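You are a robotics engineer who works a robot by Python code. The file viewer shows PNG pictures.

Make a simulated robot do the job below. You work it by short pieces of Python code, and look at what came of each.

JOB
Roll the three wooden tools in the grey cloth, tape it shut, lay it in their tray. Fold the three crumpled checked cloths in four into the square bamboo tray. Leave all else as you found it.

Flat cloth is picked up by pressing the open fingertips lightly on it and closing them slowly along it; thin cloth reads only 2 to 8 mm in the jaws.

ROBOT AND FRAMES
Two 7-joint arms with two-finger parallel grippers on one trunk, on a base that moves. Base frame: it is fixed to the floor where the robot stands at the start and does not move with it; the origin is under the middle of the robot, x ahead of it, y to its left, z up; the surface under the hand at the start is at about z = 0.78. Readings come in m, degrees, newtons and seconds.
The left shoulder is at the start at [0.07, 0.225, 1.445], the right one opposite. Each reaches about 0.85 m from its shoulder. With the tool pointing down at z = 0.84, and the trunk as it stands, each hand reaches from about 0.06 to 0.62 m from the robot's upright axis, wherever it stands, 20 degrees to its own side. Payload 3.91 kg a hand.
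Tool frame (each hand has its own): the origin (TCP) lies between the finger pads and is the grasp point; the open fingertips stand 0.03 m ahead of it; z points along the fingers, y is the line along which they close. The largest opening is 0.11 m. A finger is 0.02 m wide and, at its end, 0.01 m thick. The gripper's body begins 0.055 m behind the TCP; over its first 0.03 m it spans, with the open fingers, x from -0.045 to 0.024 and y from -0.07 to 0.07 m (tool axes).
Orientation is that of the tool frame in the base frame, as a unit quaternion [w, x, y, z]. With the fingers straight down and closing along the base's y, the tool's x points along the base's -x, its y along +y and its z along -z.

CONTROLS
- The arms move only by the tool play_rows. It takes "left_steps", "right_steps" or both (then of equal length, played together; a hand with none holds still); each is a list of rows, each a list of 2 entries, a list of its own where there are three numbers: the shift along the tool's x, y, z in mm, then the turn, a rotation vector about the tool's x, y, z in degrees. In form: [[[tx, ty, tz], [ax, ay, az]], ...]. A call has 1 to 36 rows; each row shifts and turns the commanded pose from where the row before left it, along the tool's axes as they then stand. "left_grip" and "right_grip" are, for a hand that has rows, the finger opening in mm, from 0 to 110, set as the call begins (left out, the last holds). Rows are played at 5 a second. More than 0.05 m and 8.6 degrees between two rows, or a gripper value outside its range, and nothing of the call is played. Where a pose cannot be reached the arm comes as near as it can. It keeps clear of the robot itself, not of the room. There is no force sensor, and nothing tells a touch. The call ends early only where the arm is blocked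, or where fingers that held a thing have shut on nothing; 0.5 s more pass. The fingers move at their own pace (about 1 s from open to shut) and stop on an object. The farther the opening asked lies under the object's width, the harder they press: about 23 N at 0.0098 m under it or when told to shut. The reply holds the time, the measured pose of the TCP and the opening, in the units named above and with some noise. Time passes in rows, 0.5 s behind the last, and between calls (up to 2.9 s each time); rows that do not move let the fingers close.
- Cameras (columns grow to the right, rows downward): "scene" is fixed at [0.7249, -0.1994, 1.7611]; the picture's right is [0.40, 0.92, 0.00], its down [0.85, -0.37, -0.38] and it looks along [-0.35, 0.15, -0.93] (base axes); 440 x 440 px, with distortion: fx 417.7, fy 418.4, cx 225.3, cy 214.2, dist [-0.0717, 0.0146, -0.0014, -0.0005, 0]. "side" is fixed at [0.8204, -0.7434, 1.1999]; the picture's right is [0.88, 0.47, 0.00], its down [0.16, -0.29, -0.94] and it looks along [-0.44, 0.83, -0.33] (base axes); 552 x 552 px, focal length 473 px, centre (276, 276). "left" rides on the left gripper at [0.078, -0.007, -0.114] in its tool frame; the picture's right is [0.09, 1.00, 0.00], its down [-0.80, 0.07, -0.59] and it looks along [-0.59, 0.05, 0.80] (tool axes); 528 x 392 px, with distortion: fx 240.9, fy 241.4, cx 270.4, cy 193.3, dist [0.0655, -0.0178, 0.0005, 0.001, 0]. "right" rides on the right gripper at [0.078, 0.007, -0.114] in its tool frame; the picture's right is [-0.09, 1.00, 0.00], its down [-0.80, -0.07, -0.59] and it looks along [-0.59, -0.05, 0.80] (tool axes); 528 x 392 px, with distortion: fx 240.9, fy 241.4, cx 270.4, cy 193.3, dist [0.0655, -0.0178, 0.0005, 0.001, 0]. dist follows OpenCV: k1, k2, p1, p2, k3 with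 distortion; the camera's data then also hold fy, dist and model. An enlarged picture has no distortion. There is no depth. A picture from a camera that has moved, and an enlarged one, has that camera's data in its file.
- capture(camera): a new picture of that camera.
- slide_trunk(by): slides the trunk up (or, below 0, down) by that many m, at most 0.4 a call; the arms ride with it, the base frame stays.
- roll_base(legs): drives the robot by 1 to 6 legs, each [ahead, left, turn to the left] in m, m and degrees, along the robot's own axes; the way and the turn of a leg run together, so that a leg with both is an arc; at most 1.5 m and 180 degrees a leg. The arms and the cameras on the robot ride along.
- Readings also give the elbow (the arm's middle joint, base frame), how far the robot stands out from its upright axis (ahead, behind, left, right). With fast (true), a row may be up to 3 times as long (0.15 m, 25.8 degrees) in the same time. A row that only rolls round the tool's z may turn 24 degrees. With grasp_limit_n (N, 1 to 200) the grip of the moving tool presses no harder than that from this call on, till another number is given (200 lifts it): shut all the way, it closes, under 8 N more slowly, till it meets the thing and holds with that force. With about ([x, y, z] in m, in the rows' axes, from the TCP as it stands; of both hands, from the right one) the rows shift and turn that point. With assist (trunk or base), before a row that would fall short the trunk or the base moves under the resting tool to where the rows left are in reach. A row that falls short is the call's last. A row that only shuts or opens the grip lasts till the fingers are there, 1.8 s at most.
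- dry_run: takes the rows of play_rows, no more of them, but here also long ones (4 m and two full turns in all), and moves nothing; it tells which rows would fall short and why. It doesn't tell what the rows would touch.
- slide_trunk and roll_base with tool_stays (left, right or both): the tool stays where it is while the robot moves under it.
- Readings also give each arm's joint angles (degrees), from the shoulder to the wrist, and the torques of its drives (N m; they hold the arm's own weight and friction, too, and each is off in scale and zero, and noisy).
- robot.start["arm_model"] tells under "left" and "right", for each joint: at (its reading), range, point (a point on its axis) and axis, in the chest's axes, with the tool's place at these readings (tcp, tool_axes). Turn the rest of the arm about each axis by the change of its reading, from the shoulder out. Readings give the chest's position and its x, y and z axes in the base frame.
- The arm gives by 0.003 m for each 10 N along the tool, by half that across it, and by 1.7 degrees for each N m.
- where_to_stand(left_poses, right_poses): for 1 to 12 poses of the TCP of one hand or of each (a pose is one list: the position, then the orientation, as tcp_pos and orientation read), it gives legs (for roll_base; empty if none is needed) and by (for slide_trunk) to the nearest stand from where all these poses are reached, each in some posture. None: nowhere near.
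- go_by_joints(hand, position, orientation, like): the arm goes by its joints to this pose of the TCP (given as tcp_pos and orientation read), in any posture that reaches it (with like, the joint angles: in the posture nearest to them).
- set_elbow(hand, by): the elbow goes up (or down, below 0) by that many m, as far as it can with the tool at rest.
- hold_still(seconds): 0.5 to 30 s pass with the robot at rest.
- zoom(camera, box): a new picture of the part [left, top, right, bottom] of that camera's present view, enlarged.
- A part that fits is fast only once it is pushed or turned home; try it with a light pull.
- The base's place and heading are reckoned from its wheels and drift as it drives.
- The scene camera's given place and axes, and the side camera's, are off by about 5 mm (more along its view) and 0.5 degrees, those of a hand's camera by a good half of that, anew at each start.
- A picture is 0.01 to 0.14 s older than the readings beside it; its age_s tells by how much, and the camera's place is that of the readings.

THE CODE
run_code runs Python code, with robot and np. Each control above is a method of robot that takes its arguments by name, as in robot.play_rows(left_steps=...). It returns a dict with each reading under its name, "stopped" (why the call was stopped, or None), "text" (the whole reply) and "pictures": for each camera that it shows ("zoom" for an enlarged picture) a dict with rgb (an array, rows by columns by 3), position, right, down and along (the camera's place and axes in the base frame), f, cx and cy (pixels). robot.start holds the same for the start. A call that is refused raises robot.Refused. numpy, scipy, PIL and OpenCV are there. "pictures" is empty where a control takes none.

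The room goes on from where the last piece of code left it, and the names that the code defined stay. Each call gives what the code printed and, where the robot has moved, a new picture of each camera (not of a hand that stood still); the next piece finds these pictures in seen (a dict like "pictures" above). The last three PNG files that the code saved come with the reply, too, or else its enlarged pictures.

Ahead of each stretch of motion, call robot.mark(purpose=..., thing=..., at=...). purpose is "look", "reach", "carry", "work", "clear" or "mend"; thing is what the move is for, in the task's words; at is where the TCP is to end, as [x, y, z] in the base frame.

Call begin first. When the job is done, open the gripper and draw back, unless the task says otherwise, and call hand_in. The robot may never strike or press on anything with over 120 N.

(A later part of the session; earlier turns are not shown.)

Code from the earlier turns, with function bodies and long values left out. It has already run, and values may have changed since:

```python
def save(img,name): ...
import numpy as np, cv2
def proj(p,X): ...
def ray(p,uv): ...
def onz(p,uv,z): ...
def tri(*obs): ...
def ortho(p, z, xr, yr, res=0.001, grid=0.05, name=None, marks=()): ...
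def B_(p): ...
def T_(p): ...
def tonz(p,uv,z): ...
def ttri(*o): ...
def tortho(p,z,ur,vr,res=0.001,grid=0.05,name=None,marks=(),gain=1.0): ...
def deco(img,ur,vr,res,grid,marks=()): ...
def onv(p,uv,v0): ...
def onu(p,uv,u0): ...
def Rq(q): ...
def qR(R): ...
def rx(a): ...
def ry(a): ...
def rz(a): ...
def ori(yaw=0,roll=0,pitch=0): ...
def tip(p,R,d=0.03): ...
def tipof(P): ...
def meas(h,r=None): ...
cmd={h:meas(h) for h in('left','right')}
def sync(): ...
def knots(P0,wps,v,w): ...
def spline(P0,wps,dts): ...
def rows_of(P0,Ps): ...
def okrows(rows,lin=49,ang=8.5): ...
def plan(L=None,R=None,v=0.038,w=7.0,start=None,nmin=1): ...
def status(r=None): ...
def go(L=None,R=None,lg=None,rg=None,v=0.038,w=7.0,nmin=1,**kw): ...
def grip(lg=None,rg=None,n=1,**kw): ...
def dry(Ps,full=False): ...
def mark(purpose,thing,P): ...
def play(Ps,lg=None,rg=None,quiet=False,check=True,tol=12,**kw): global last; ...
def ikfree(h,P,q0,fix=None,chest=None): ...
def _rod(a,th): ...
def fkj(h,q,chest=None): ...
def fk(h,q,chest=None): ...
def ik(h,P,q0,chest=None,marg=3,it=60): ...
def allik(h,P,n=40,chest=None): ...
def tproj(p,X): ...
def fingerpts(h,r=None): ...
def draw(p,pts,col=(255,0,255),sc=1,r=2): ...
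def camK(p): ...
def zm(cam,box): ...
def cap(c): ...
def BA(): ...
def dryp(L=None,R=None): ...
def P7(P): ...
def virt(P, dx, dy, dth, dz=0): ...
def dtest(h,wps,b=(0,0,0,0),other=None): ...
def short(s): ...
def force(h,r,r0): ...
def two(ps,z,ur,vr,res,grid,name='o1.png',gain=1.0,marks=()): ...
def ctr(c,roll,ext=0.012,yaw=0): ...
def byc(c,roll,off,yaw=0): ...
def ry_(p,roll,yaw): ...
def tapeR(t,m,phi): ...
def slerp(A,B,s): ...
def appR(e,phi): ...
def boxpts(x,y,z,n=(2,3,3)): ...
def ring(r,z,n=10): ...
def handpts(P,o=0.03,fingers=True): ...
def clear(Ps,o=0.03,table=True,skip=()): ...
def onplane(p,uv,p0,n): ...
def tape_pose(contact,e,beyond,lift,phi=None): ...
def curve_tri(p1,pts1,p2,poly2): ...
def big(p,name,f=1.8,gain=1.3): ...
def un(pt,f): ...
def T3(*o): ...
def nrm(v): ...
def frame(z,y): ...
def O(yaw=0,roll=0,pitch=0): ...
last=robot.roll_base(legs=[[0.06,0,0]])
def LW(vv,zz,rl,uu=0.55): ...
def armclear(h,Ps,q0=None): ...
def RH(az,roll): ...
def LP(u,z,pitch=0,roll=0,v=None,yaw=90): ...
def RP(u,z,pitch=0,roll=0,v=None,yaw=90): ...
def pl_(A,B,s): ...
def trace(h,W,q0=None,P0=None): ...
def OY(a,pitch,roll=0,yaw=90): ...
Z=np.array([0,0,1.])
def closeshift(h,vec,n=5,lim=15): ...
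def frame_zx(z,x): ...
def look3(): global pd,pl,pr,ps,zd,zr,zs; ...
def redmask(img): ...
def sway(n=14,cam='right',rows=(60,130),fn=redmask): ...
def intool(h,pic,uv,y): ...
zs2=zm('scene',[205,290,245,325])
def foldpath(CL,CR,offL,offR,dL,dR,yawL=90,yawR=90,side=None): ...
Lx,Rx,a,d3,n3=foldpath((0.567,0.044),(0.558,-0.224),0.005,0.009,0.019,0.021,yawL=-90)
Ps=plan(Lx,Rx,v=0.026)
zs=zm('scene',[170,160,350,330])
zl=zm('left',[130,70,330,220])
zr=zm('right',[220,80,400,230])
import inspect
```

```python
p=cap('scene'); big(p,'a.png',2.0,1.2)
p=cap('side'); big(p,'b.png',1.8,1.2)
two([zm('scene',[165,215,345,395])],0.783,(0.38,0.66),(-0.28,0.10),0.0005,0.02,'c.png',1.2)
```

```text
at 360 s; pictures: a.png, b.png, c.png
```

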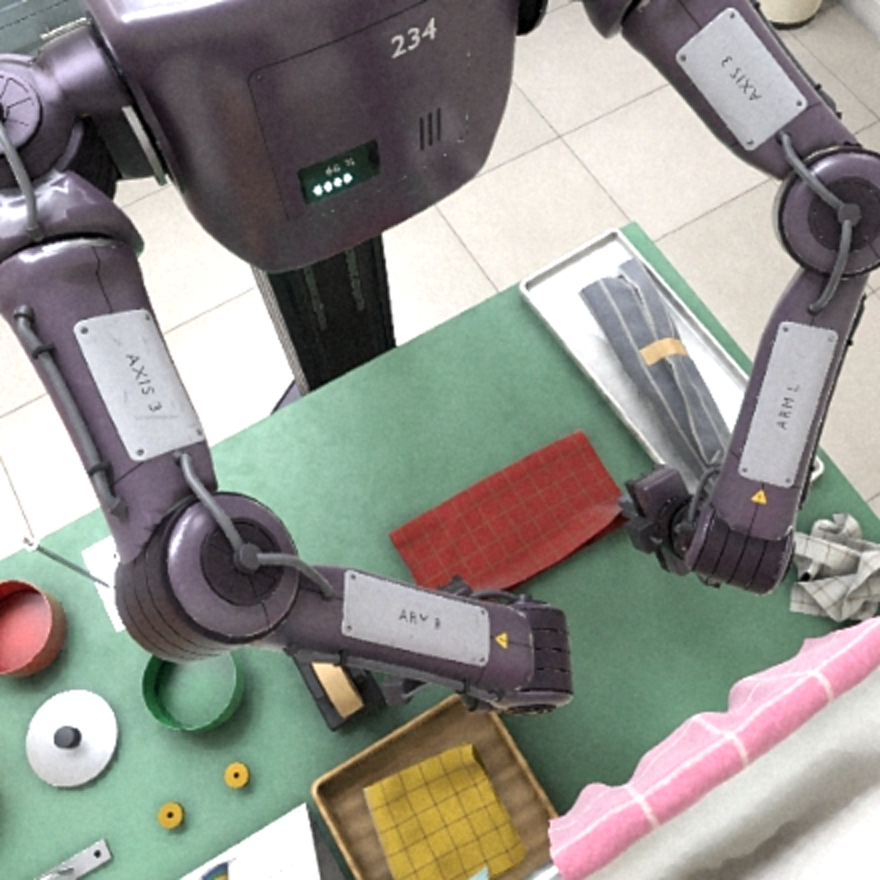

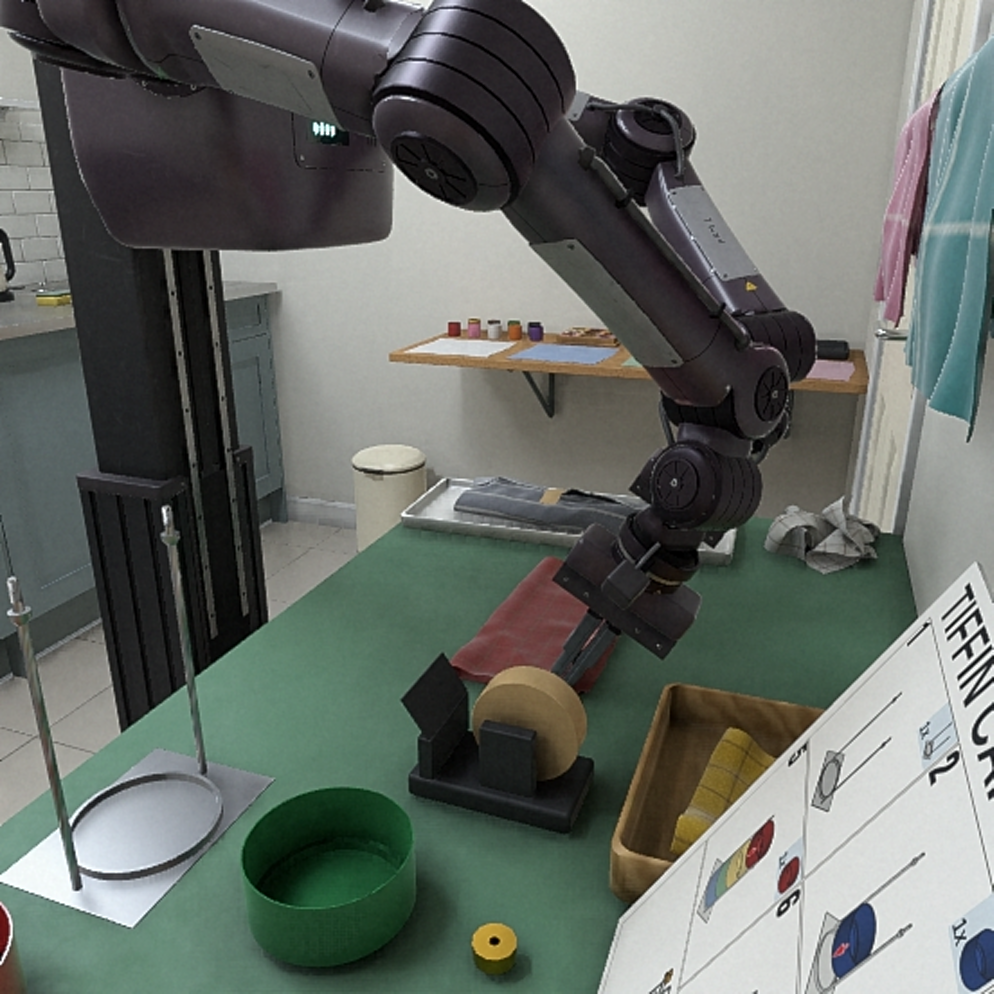

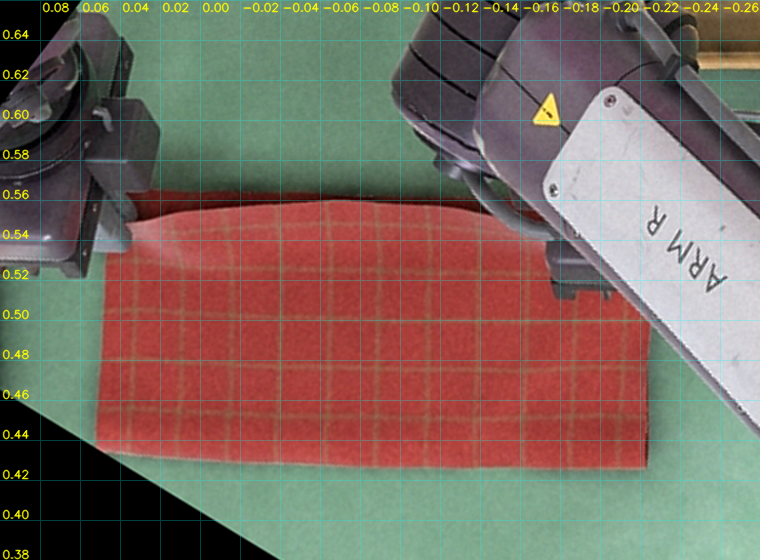

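```python
tL=tipof(cmd['left']); tR=tipof(cmd['right'])
Lw=[tip(tL+0.012*d3+0.004*Z,OY(a,-26,0,-90))+(0.02,),tip(tL+0.028*d3+0.022*Z,OY(a,-18,0,-90)),tip(tL+0.04*d3+0.07*Z+0.01*n3,OY(a,-5,0,-92)),tip((0.61,0.10,0.905),OY(a,0,0,-105)),tip((0.63,0.135,0.92),OY(0,5,0,-120))]
Rw=[tip(tR+0.012*d3+0.004*Z,OY(a,-26,0,90))+(0.02,),tip(tR+0.026*d3+0.022*Z,OY(a,-17,0,90)),tip(tR+0.025*d3+0.065*Z+0.005*n3,OY(a,-5,0,80)),tip((0.525,-0.202,0.875),OY(a,0,1,40)),tip((0.495,-0.205,0.845),OY(a,0,2.2,0))]
Ps=plan(Lw,Rw); print(len(Ps['left']))
clear(Ps,0.02); clear({'right':Ps['right'][-10:]},0.046)
print(dtest('right',Rw,other=Lw))
armclear('right',Ps['right']); armclear('left',Ps['left'])
```

```text
17
clear mm {'left': {'bodyz': 66}, 'right': {'btrayL': 27, 'btrayN': 28, 'bodyz': 66}}
clear mm {'right': {'bodyz': 147}}
Traceback (most recent call last):
  File "code207", line 6, in <module>
    print(dtest('right',Rw,other=Lw))
          ~~~~~^^^^^^^^^^^^^^^^^^^^^
  File "code37", line 11, in dtest
    o='left' if h=='right' else 'right'; args[o+'_steps']=rows_of(cmd[o],other)
                                                          ~~~~~~~^^^^^^^^^^^^^^
  File "code8", line 47, in rows_of
    for q,Q in Ps:
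        ^^^
ValueError: too many values to unpack (expected 2)
at 360 s; pictures: none, as the robot has not moved
```

```python
zs=zm('scene',[380,245,440,320]); big(zs,'a.png',1.8,1.0)
zd=zm('side',[415,262,495,328]); big(zd,'b.png',1.8,1.3)
two([zs],0.79,(0.64,0.86),(0.08,0.32),0.0004,0.02,'c.png',1.0)
print(dtest('right',[w[:2] for w in Rw],other=[w[:2] for w in Lw]))
armclear('right',Ps['right']); armclear('left',Ps['left'])
```

```text
ok
right forearm clear mm {} q end [  73.   31. -111.  108.  -63.  -22.  166.] 0.0
left forearm clear mm {'towels': 75} q end [  99.   48. -126.  102.  -57.   -4.   22.] 0.0
at 360 s; pictures: scene, side, a.png, b.png, c.png
```

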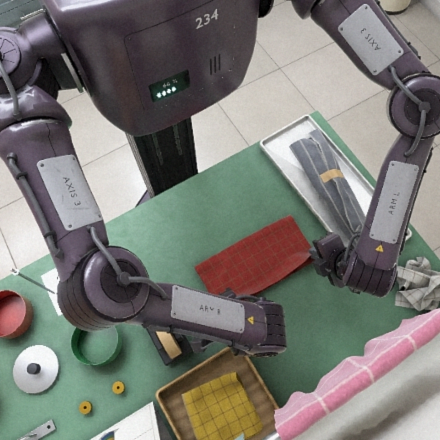

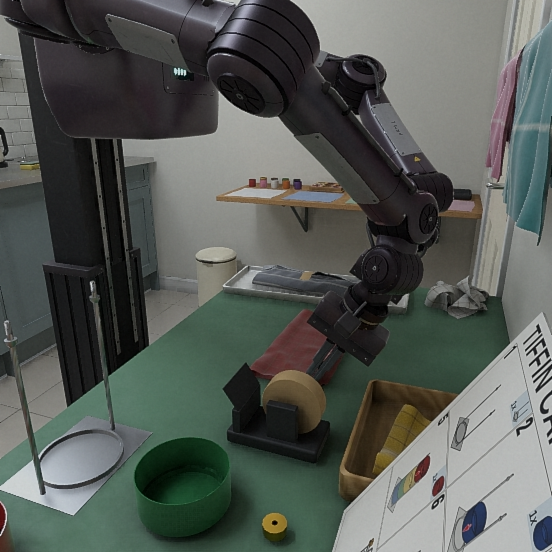

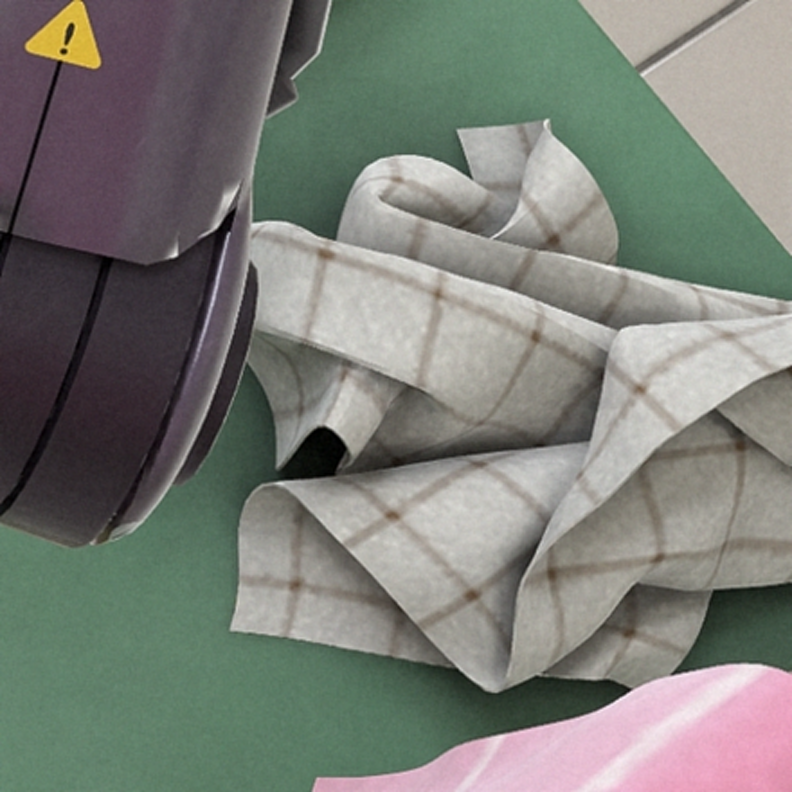

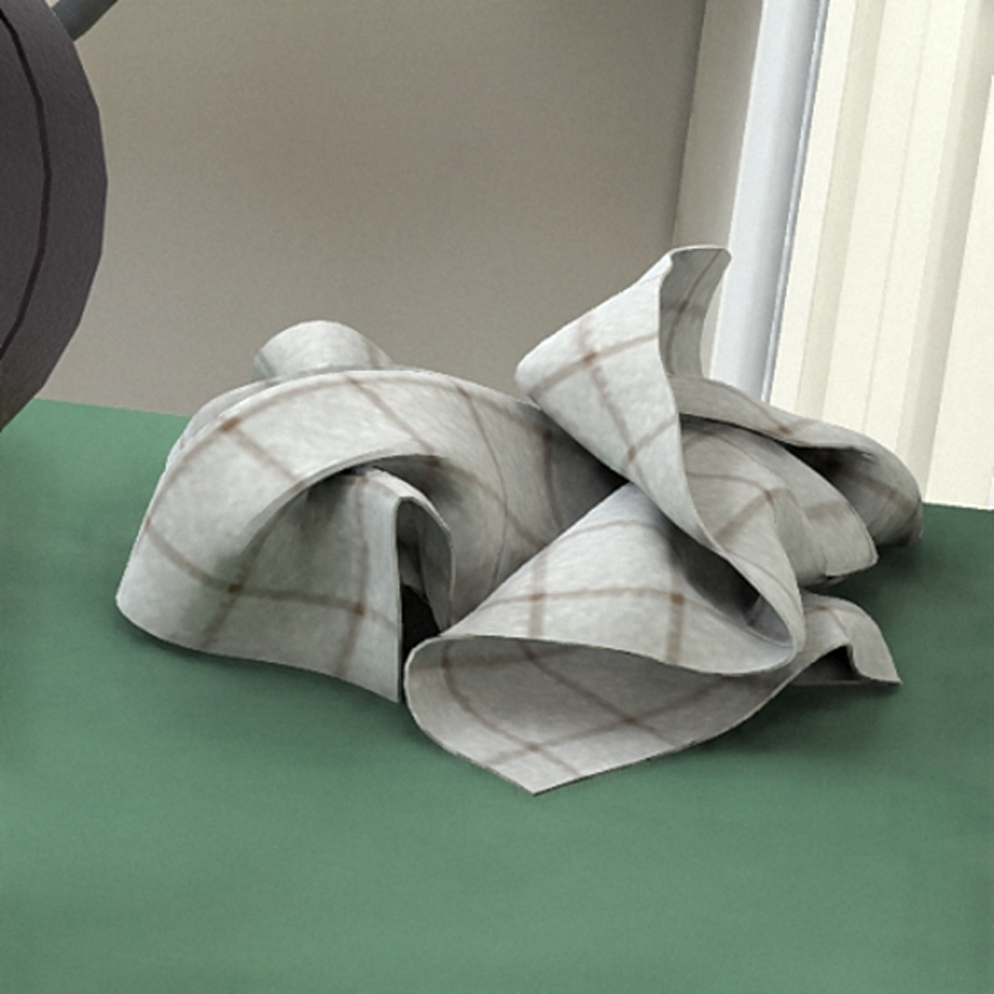

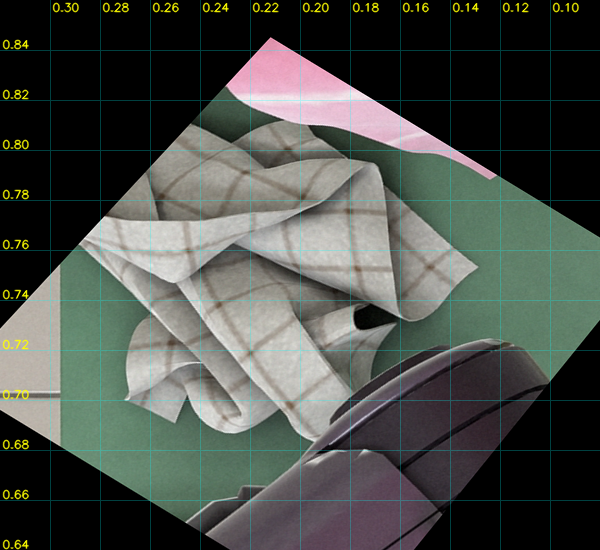

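```python
Lw=[tip(tL+0.012*d3+0.004*Z,OY(a,-26,0,-90))+(0.02,),tip(tL+0.028*d3+0.022*Z,OY(a,-18,0,-90)),tip(tL+0.04*d3+0.07*Z+0.012*n3,OY(a,-5,0,-85)),tip((0.612,0.12,0.905),OY(0,5,0,-60)),tip((0.645,0.205,0.905),OY(0,12,0,-25))]
Ps=plan(Lw,Rw); print(len(Ps['left'])); clear(Ps,0.02)
print(dtest('right',[w[:2] for w in Rw],other=[w[:2] for w in Lw])); armclear('left',Ps['left'])
mark('clear','red checked cloth',Rw[-1])
grip(lg=20,rg=20,quiet=True)
play(Ps)
two([zm('scene',[165,215,345,395])],0.783,(0.38,0.66),(-0.28,0.10),0.0005,0.02,'c.png',1.2)
```

```text
17
clear mm {'left': {'bodyz': 66}, 'right': {'btrayL': 27, 'btrayN': 28, 'bodyz': 66}}
ok
left forearm clear mm {'towels': 75} q end [  87.   62. -114.  100.  -54.  -13.  100.] 0.1
  left tip [0.6453 0.2041 0.9045] err mm [ 0.4 -0.8 -0.4] deg [-0.1  0.2  0.1] open 19.8 elb [0.38 0.36 1.32] q [  87   63 -114  100  -54  -13  100]
  right tip [ 0.4943 -0.2057  0.8454] err mm [-0.6 -0.5  0.4] deg [-0.2  0.  -0. ] open 19.8 elb [ 0.48 -0.48  1.25] q [  73   31 -111  109  -64  -23  166]
  t 365.3 chest [0.1748, -0.0934, 1.3352] stopped None
at 365 s; pictures: scene, right, left, side, c.png
```

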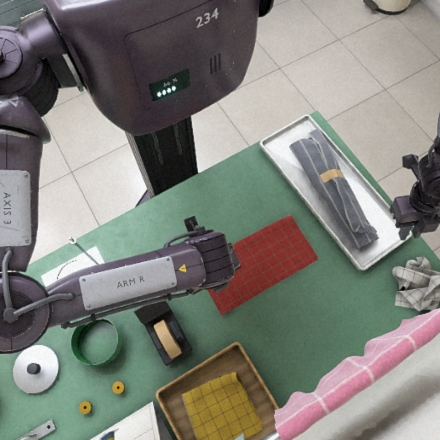

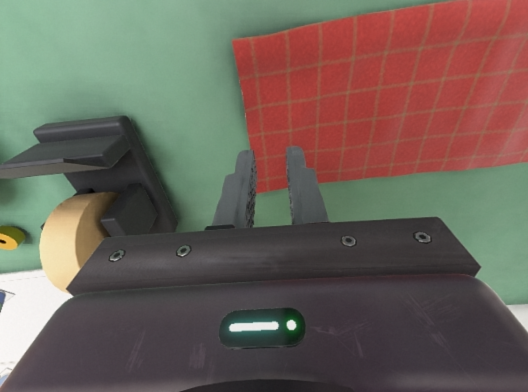

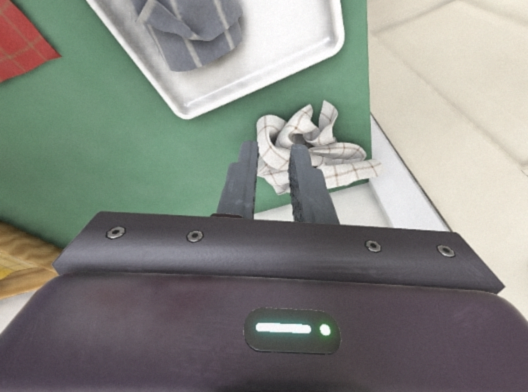

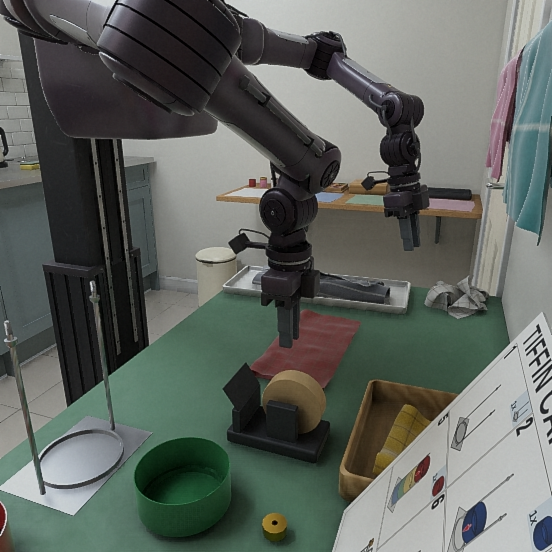

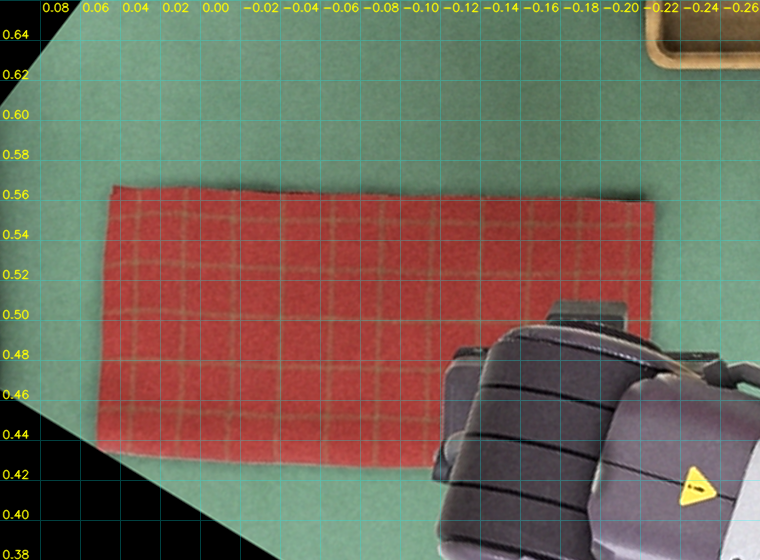

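```python
zr=zm('right',[190,20,350,210]); big(zr,'a.png',1.8,1.2)
zd=zm('side',[240,300,370,400]); big(zd,'b.png',1.8,1.6)
two([zr],0.783,(0.41,0.58),(-0.27,-0.16),0.0002,0.01,'c.png',1.2)
```

```text
at 365 s; pictures: a.png, b.png, c.png
```

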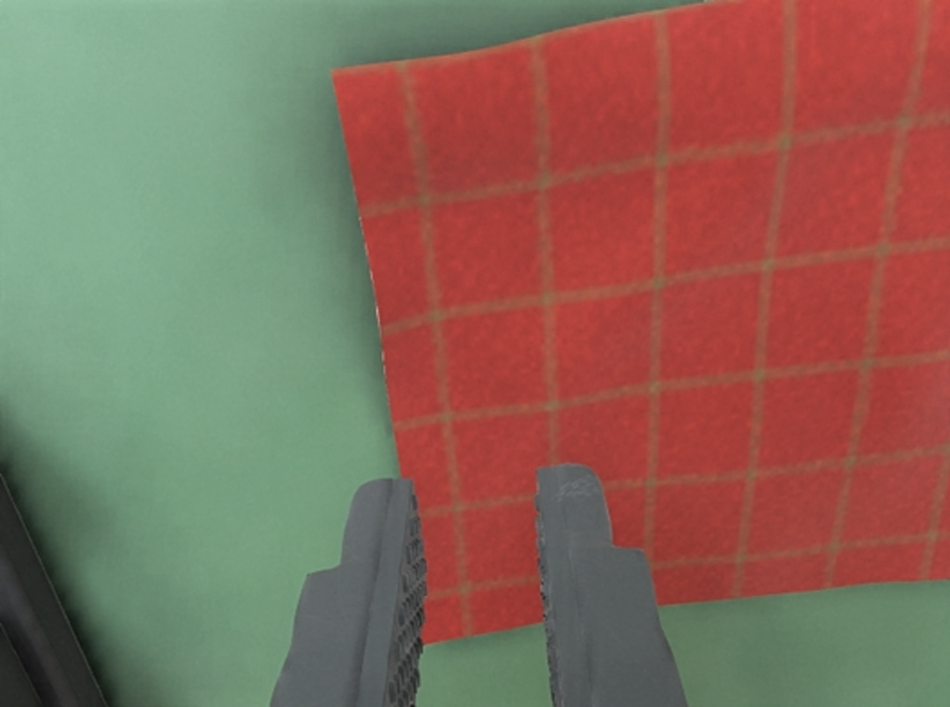

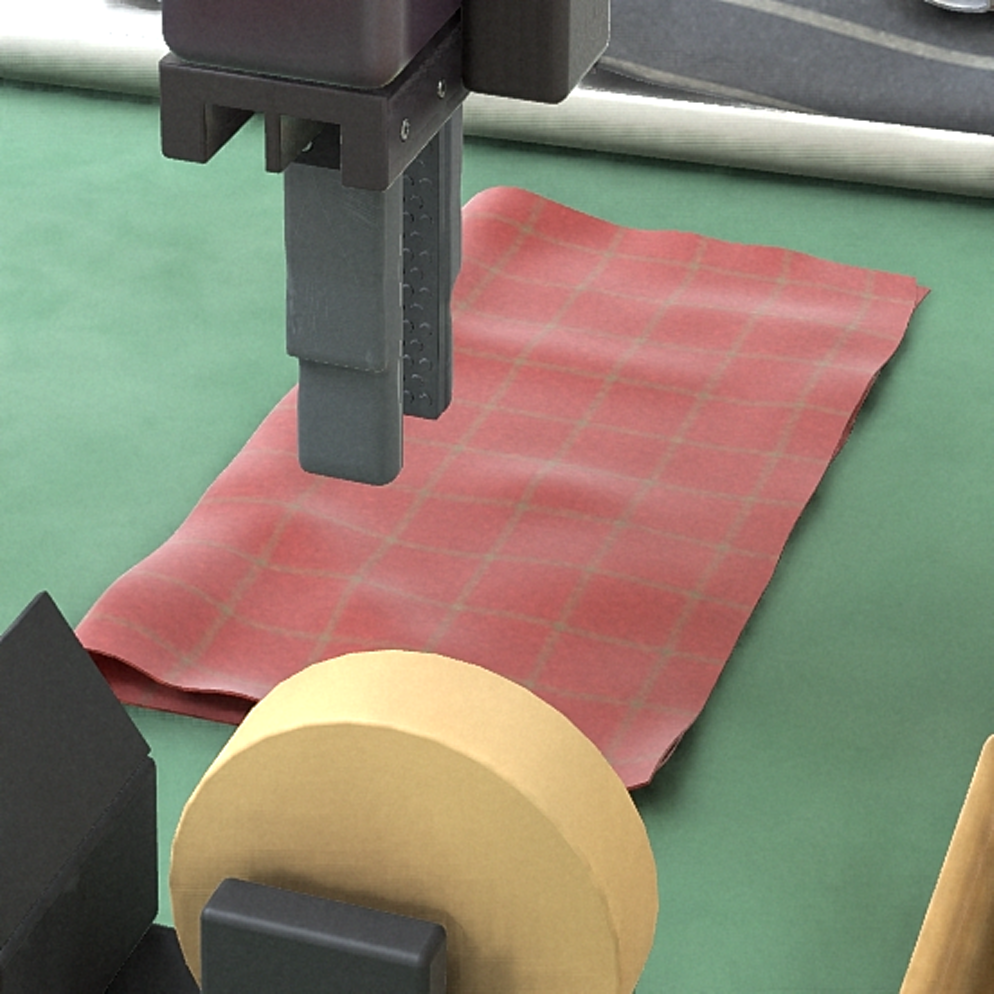

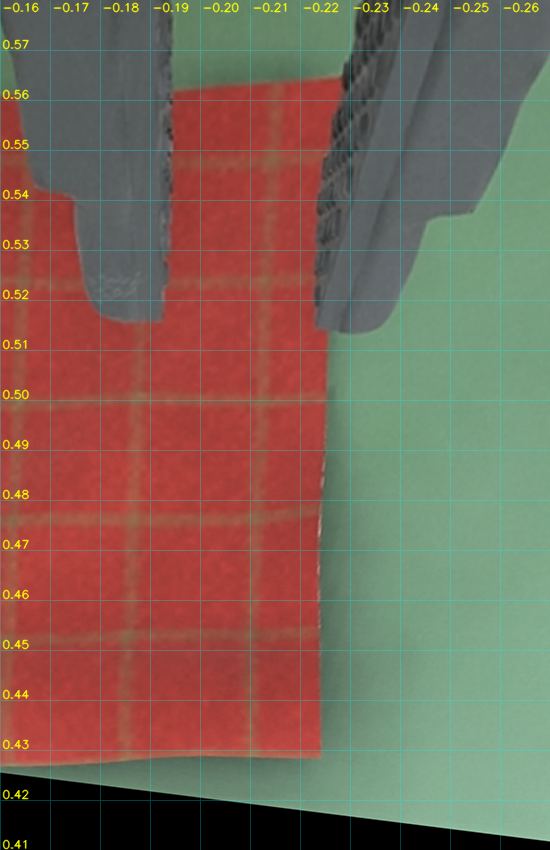

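```python
r0=robot.capture(camera='right')
G=tip((0.494,-0.2072,0.7807),OY(a,0,3.8,0))
W=[tip((0.494,-0.2072,0.806),OY(a,0,3.6,0)),G+(0.012,)]
Ps=plan(None,W); clear(Ps,0.04)
mark('reach','red checked cloth',G)
play(Ps,rg=40)
print(force('right',last,r0)); print(np.round(fingerpts('right'),4))
zr=zm('right',[190,90,350,230]); big(zr,'a.png',1.8,1.2)
```

```text
clear mm {'right': {'plate': 38, 'bodyz': 81}}
  left tip [0.6451 0.2043 0.9046] err mm [ 0.2 -0.7 -0.3] deg [-0.1  0.1  0.1] open 19.8 elb [0.38 0.36 1.32] q [  87   63 -114  100  -54  -13  100]
  right tip [ 0.4934 -0.2076  0.7822] err mm [-0.7 -0.3  1.5] deg [-0.3 -0.2  0.1] open 39.5 elb [ 0.47 -0.48  1.22] q [  67   30 -115  100  -52  -25  157]
  t 366.6 chest [0.1745, -0.0934, 1.3357] stopped None
Traceback (most recent call last):
  File "code211", line 7, in <module>
    print(force('right',last,r0)); print(np.round(fingerpts('right'),4))
          ~~~~~^^^^^^^^^^^^^^^^^
  File "code42", line 4, in force
    J=np.cross(axs,p-pts); dt=np.array(r[h+'_joint torques'])-np.array(r0[h+'_joint torques'])
                                                                       ~~^^^^^^^^^^^^^^^^^^^^
KeyError: 'right_joint torques'
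at 367 s; pictures: scene, right, side
```

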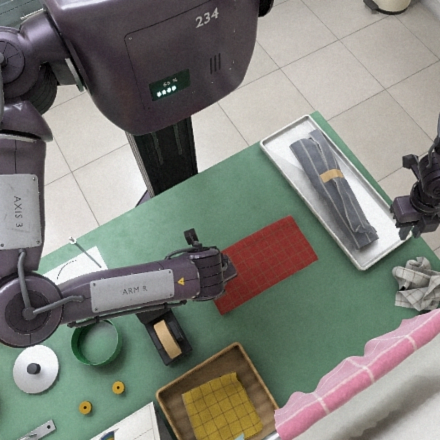

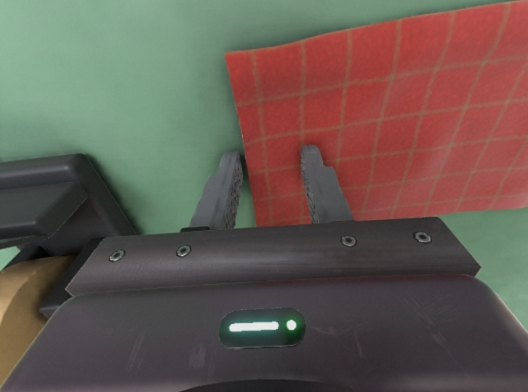

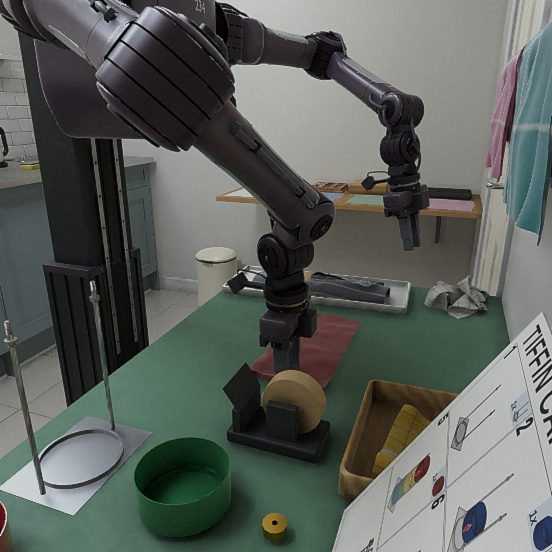

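```python
print(np.round(fingerpts('right'),4))
zr=zm('right',[205,120,335,220]); big(zr,'a.png',1.8,1.3)
print(list(r0.keys()))
```

```text
[[ 0.4828 -0.227   0.7809]
 [ 0.4824 -0.237   0.7803]
 [ 0.5028 -0.2276  0.781 ]
 [ 0.5024 -0.2376  0.7803]
 [ 0.484  -0.1876  0.7833]
 [ 0.4843 -0.1776  0.784 ]
 [ 0.504  -0.1882  0.7834]
 [ 0.5043 -0.1783  0.784 ]]
['stopped', 'text', 'taken', 'pictures']
at 367 s; pictures: a.png
```

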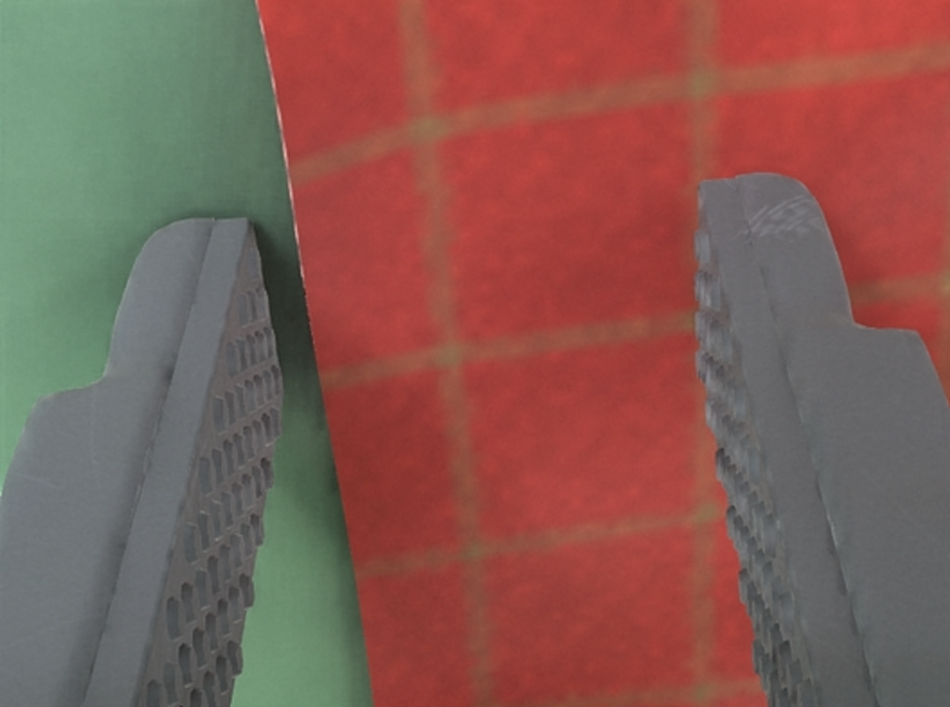

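```python
mark('reach','red checked cloth',(cmd['right'][0]+0.013*n3,cmd['right'][1]))
P0=cmd['right']; n=5
Ps={'right':[(P0[0]+0.013*n3*min(1,(i+1)/n)-0.0012*Z*min(1,(i+1)/2),P0[1]) for i in range(n+2)]}
play(Ps,rg=0,grasp_limit_n=15)
zr=zm('right',[180,60,360,230]); big(zr,'a.png',1.8,1.3)
zd=zm('side',[240,300,370,400]); big(zd,'b.png',1.8,1.6)
```

```text
left tip [0.6451 0.2045 0.9045] err mm [ 0.2 -0.4 -0.4] deg [-0.1  0.2  0.2] open 19.8 elb [0.38 0.36 1.32] q [  87   63 -114  100  -54  -13  100]
  right tip [ 0.4946 -0.1922  0.7827] err mm [0.1 1.8 3.2] deg [0.3 0.  0.1] open 4.2 elb [ 0.47 -0.47  1.22] q [  66   28 -114   99  -53  -24  157]
  t 368.4 chest [0.1743, -0.0931, 1.3357] stopped None
at 369 s; pictures: scene, right, side, a.png, b.png
```

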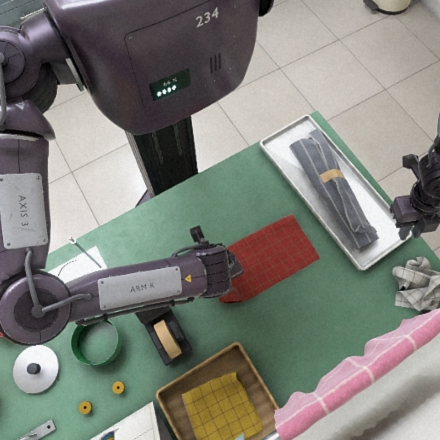

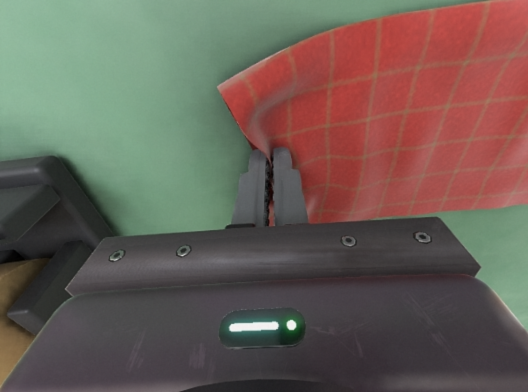

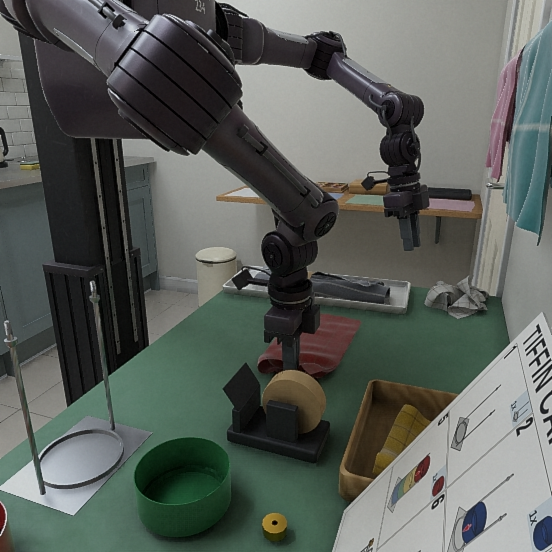

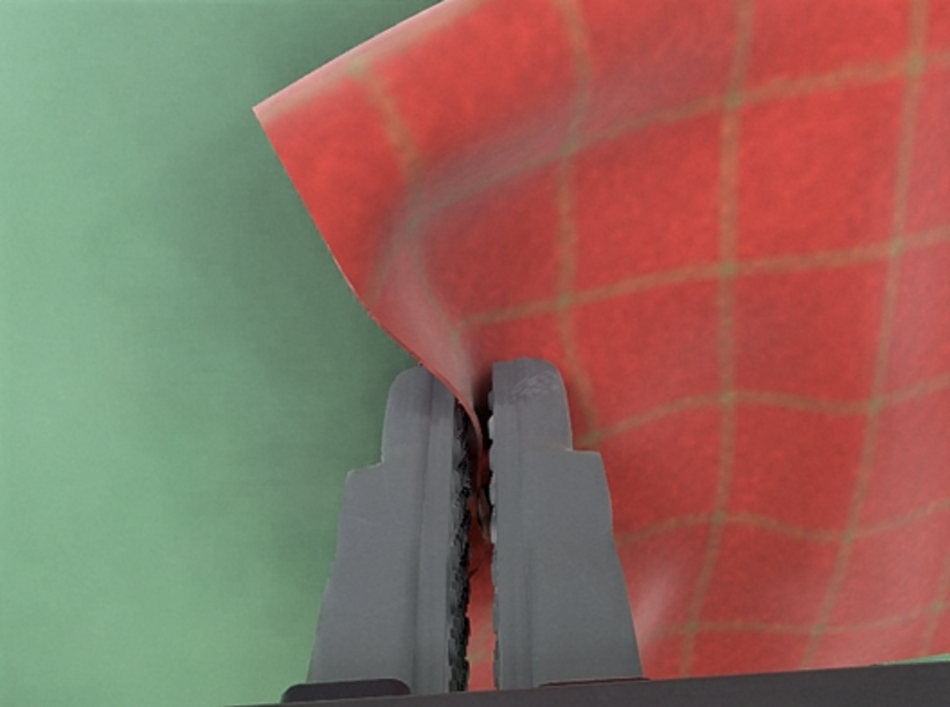

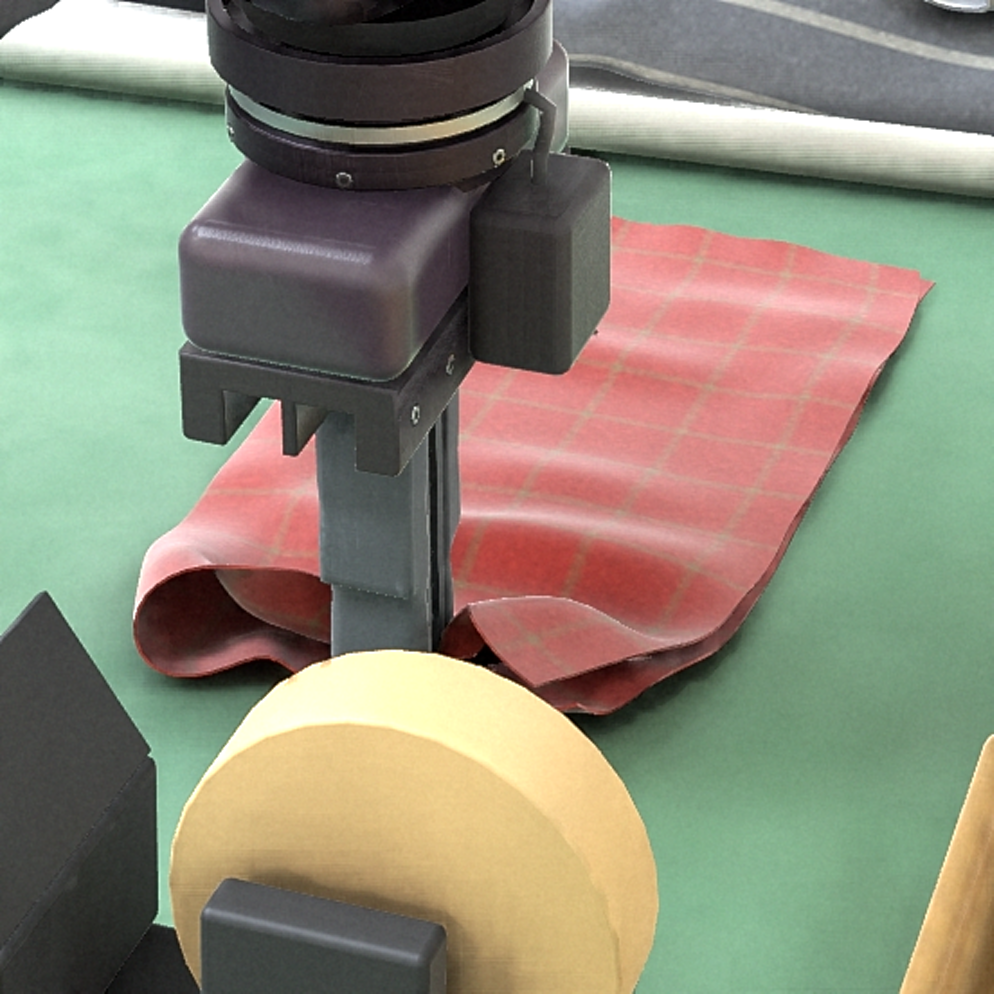

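```python
W=[tip((0.495,-0.191,0.80),OY(a,0,3,0))+(0.02,),tip((0.503,-0.168,0.86),OY(a+3,1,0,0))]
mark('carry','red checked cloth',tip((0.718,-0.39,0.94),O(0,-5,9)))
go(None,W,v=0.03,grasp_limit_n=20)
zr=zm('right',[160,40,400,230]); big(zr,'a.png',1.8,1.3)
zd=zm('side',[240,280,370,400]); big(zd,'b.png',1.8,1.6)
```

```text
left tip [0.6453 0.2041 0.9046] err mm [ 0.4 -0.8 -0.3] deg [-0.1  0.2  0.1] open 19.8 elb [0.38 0.36 1.32] q [  87   63 -114  100  -54  -13  100]
  right tip [ 0.5024 -0.1687  0.8604] err mm [-0.5 -0.8  0.4] deg [0.2 0.1 0.1] open 1.9 elb [ 0.5  -0.44  1.25] q [  74   23 -108  106  -69  -22  170]
  t 370.6 chest [0.1749, -0.0931, 1.3354] stopped None
at 371 s; pictures: scene, right, side, a.png, b.png
```

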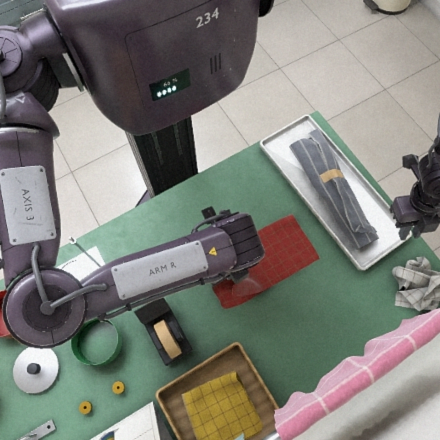

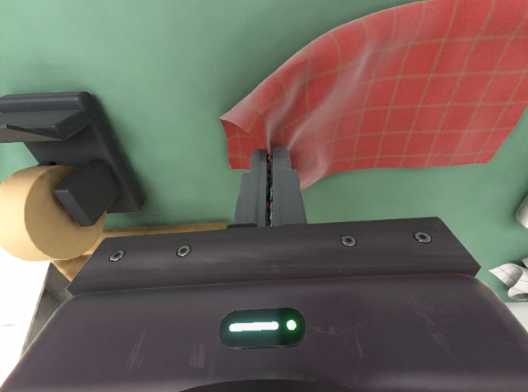

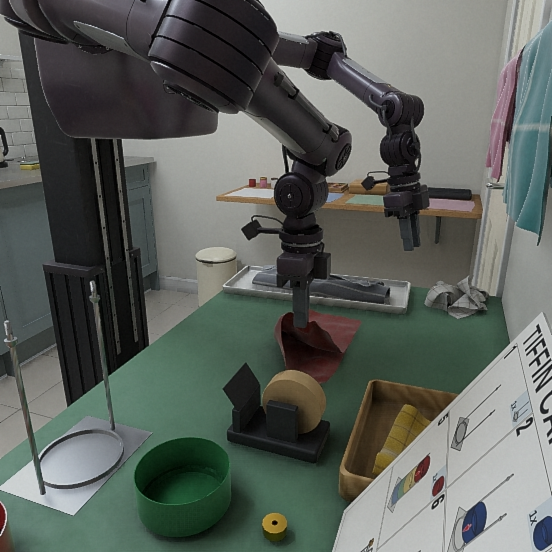

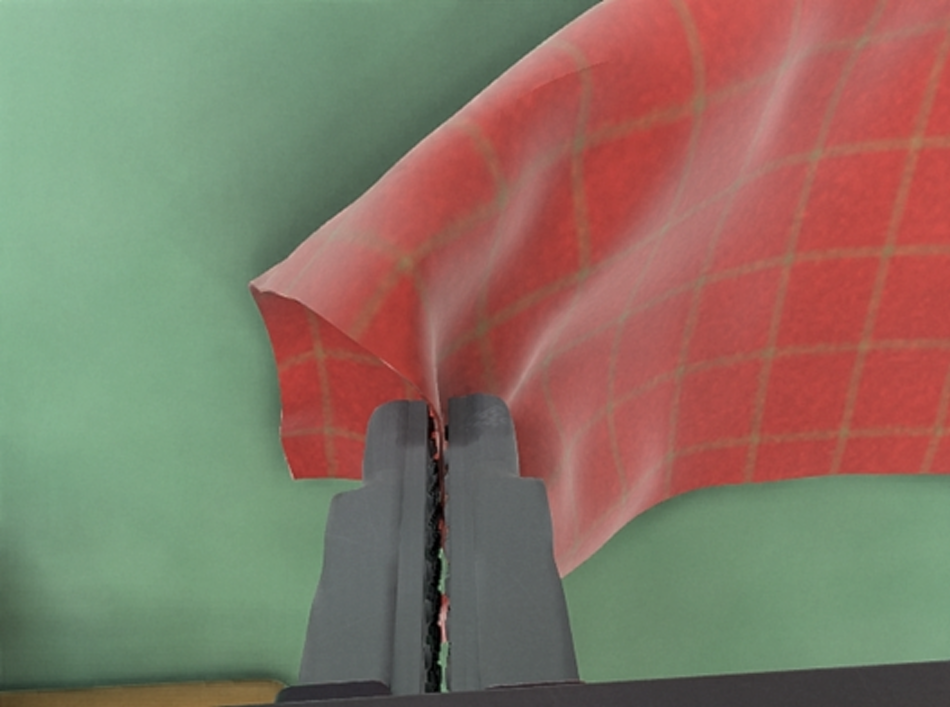

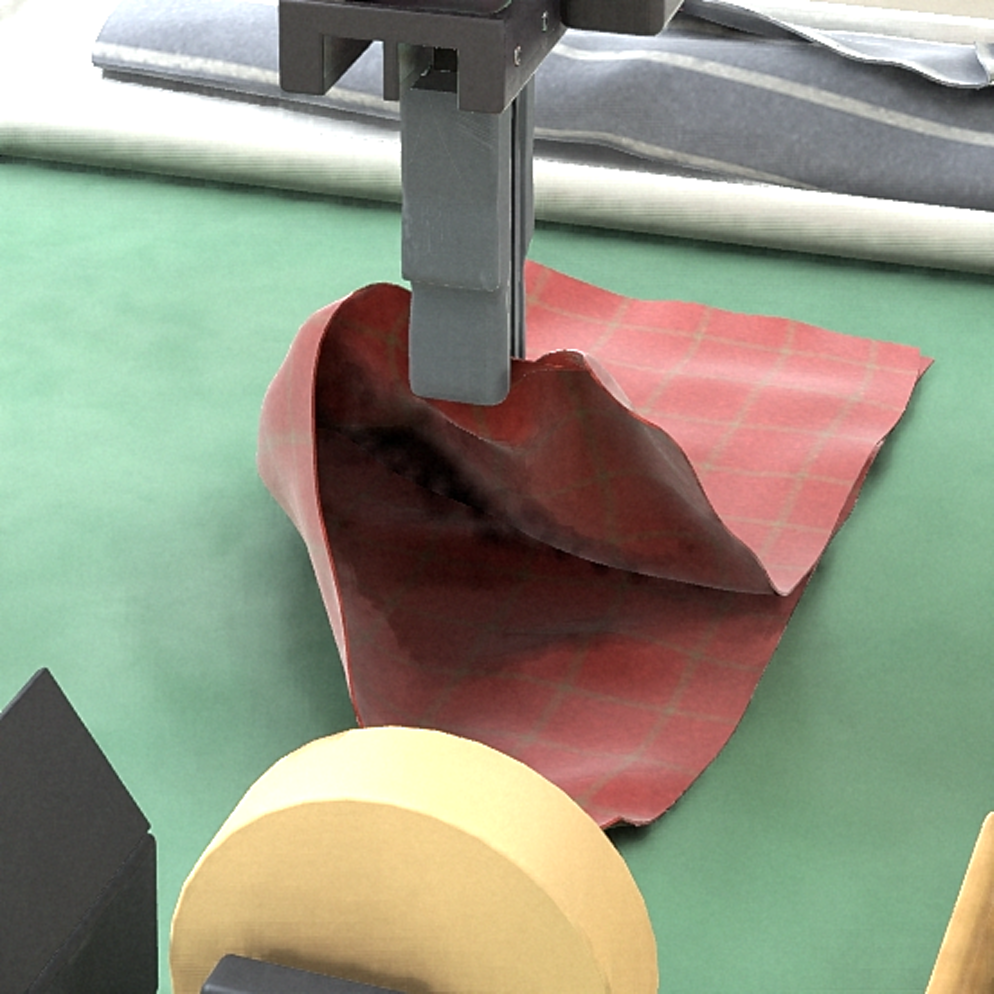

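```python
zr=zm('right',[225,125,315,215]); big(zr,'a.png',1.8,1.5)
zd=zm('side',[275,305,335,355]); big(zd,'b.png',1.6,1.8)
zr2=zm('right',[170,60,400,220]); zs=zm('scene',[190,205,330,320])
two([zr2,zs],0.782,(0.41,0.59),(-0.26,-0.10),0.0003,0.01,'c.png',1.2)
```

```text
at 371 s; pictures: a.png, b.png, c.png
```

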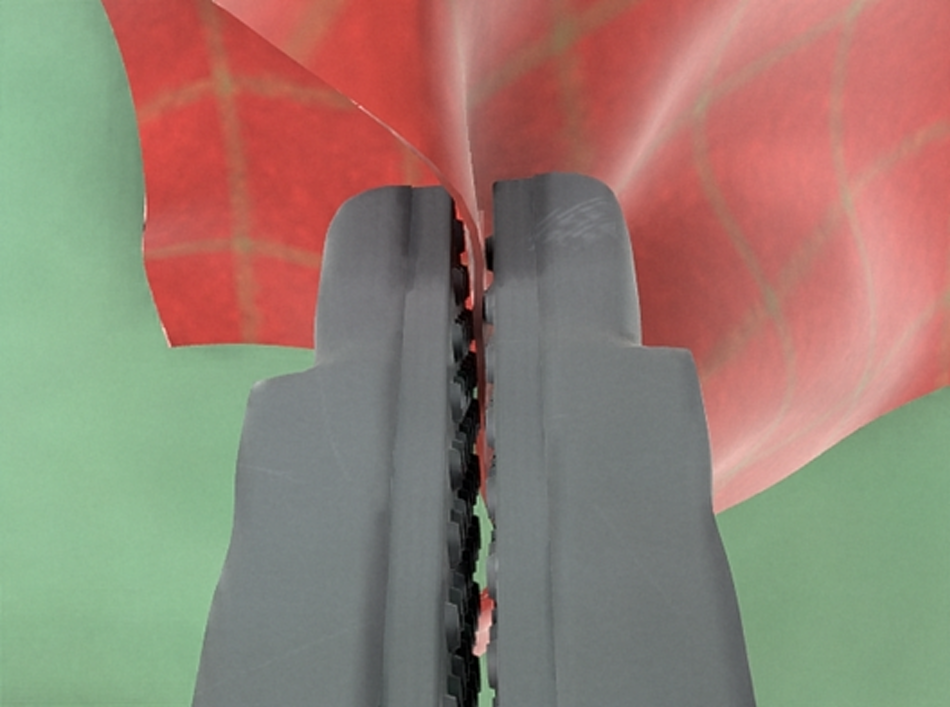

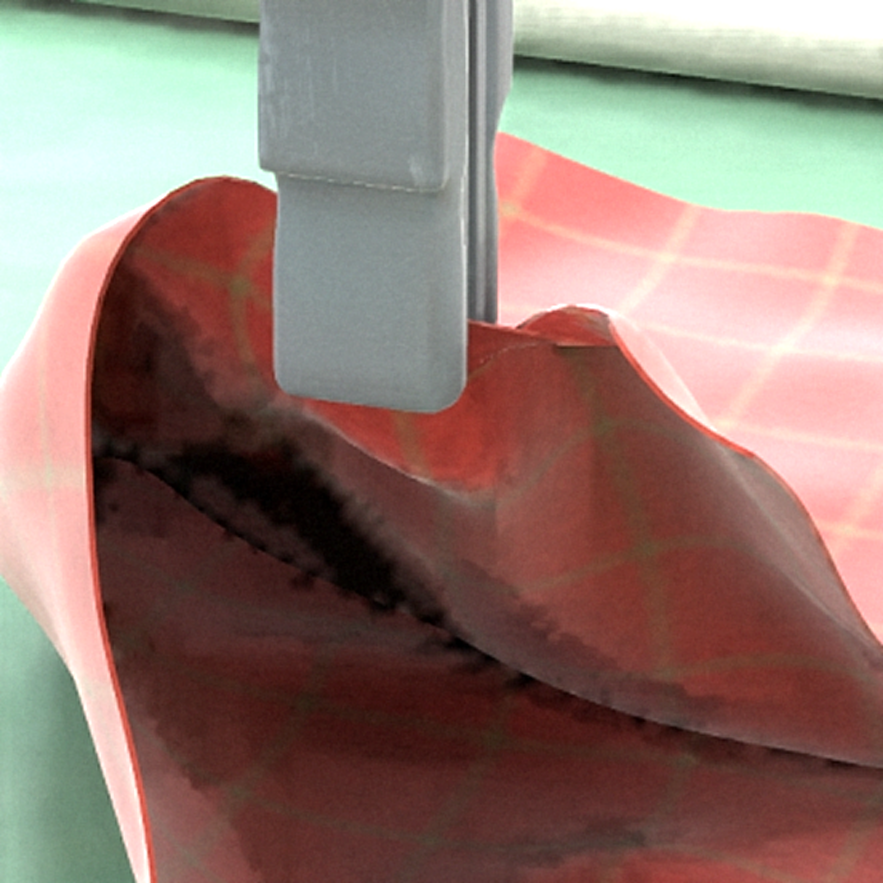

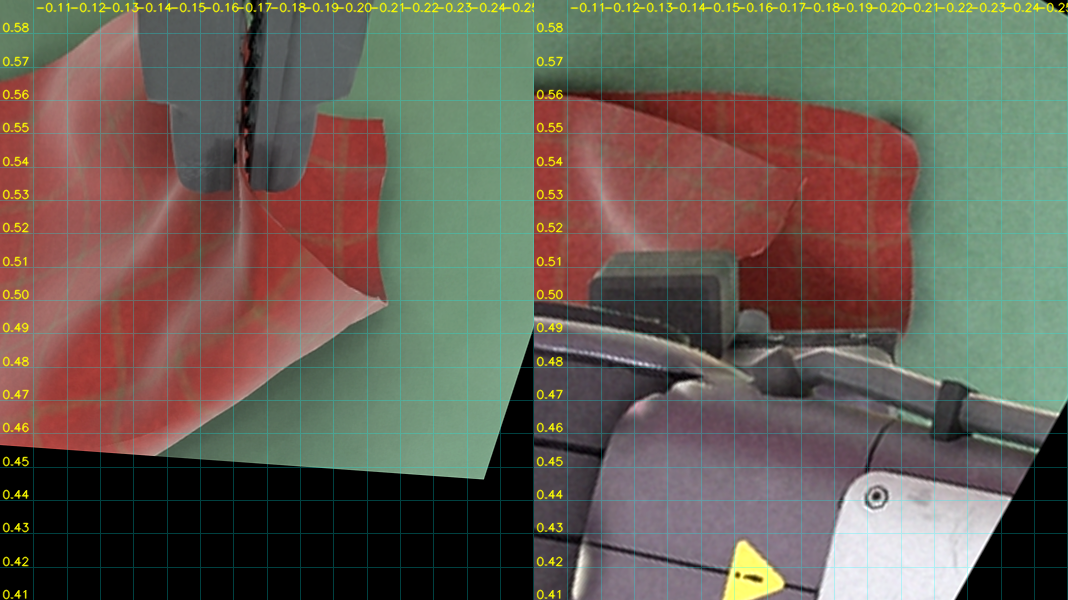

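```python
W=[tip((0.497,-0.186,0.815),OY(a+1,0,5,0)),tip((0.494,-0.2025,0.789),OY(a,0,10,0))+(0.018,)]
Ps=plan(None,W,v=0.028); clear(Ps,0.002); print(len(Ps['right']))
mark('mend','red checked cloth',W[-1])
play(Ps)
zr=zm('right',[180,60,360,230]); big(zr,'a.png',1.8,1.3)
zd=zm('side',[240,300,370,400]); big(zd,'b.png',1.8,1.6)
zs=zm('scene',[190,205,330,320])
two([zr,zs],0.782,(0.41,0.59),(-0.26,-0.10),0.0003,0.02,'c.png',1.2)
```

```text
clear mm {'right': {'plate': 35, 'bodyz': 81}}
5
  left tip [0.6453 0.2039 0.9042] err mm [ 0.4 -1.1 -0.7] deg [-0.1  0.2  0.1] open 19.8 elb [0.38 0.36 1.32] q [  87   62 -114  100  -54  -13  100]
  right tip [ 0.4938 -0.2035  0.7896] err mm [-0.2 -0.9  0.7] deg [-0.1 -0.1  0.2] open 1.9 elb [ 0.45 -0.5   1.23] q [  66   36 -114  103  -46  -22  150]
  t 372.6 chest [0.1747, -0.0933, 1.3355] stopped None
at 373 s; pictures: scene, right, side, a.png, b.png, c.png
```

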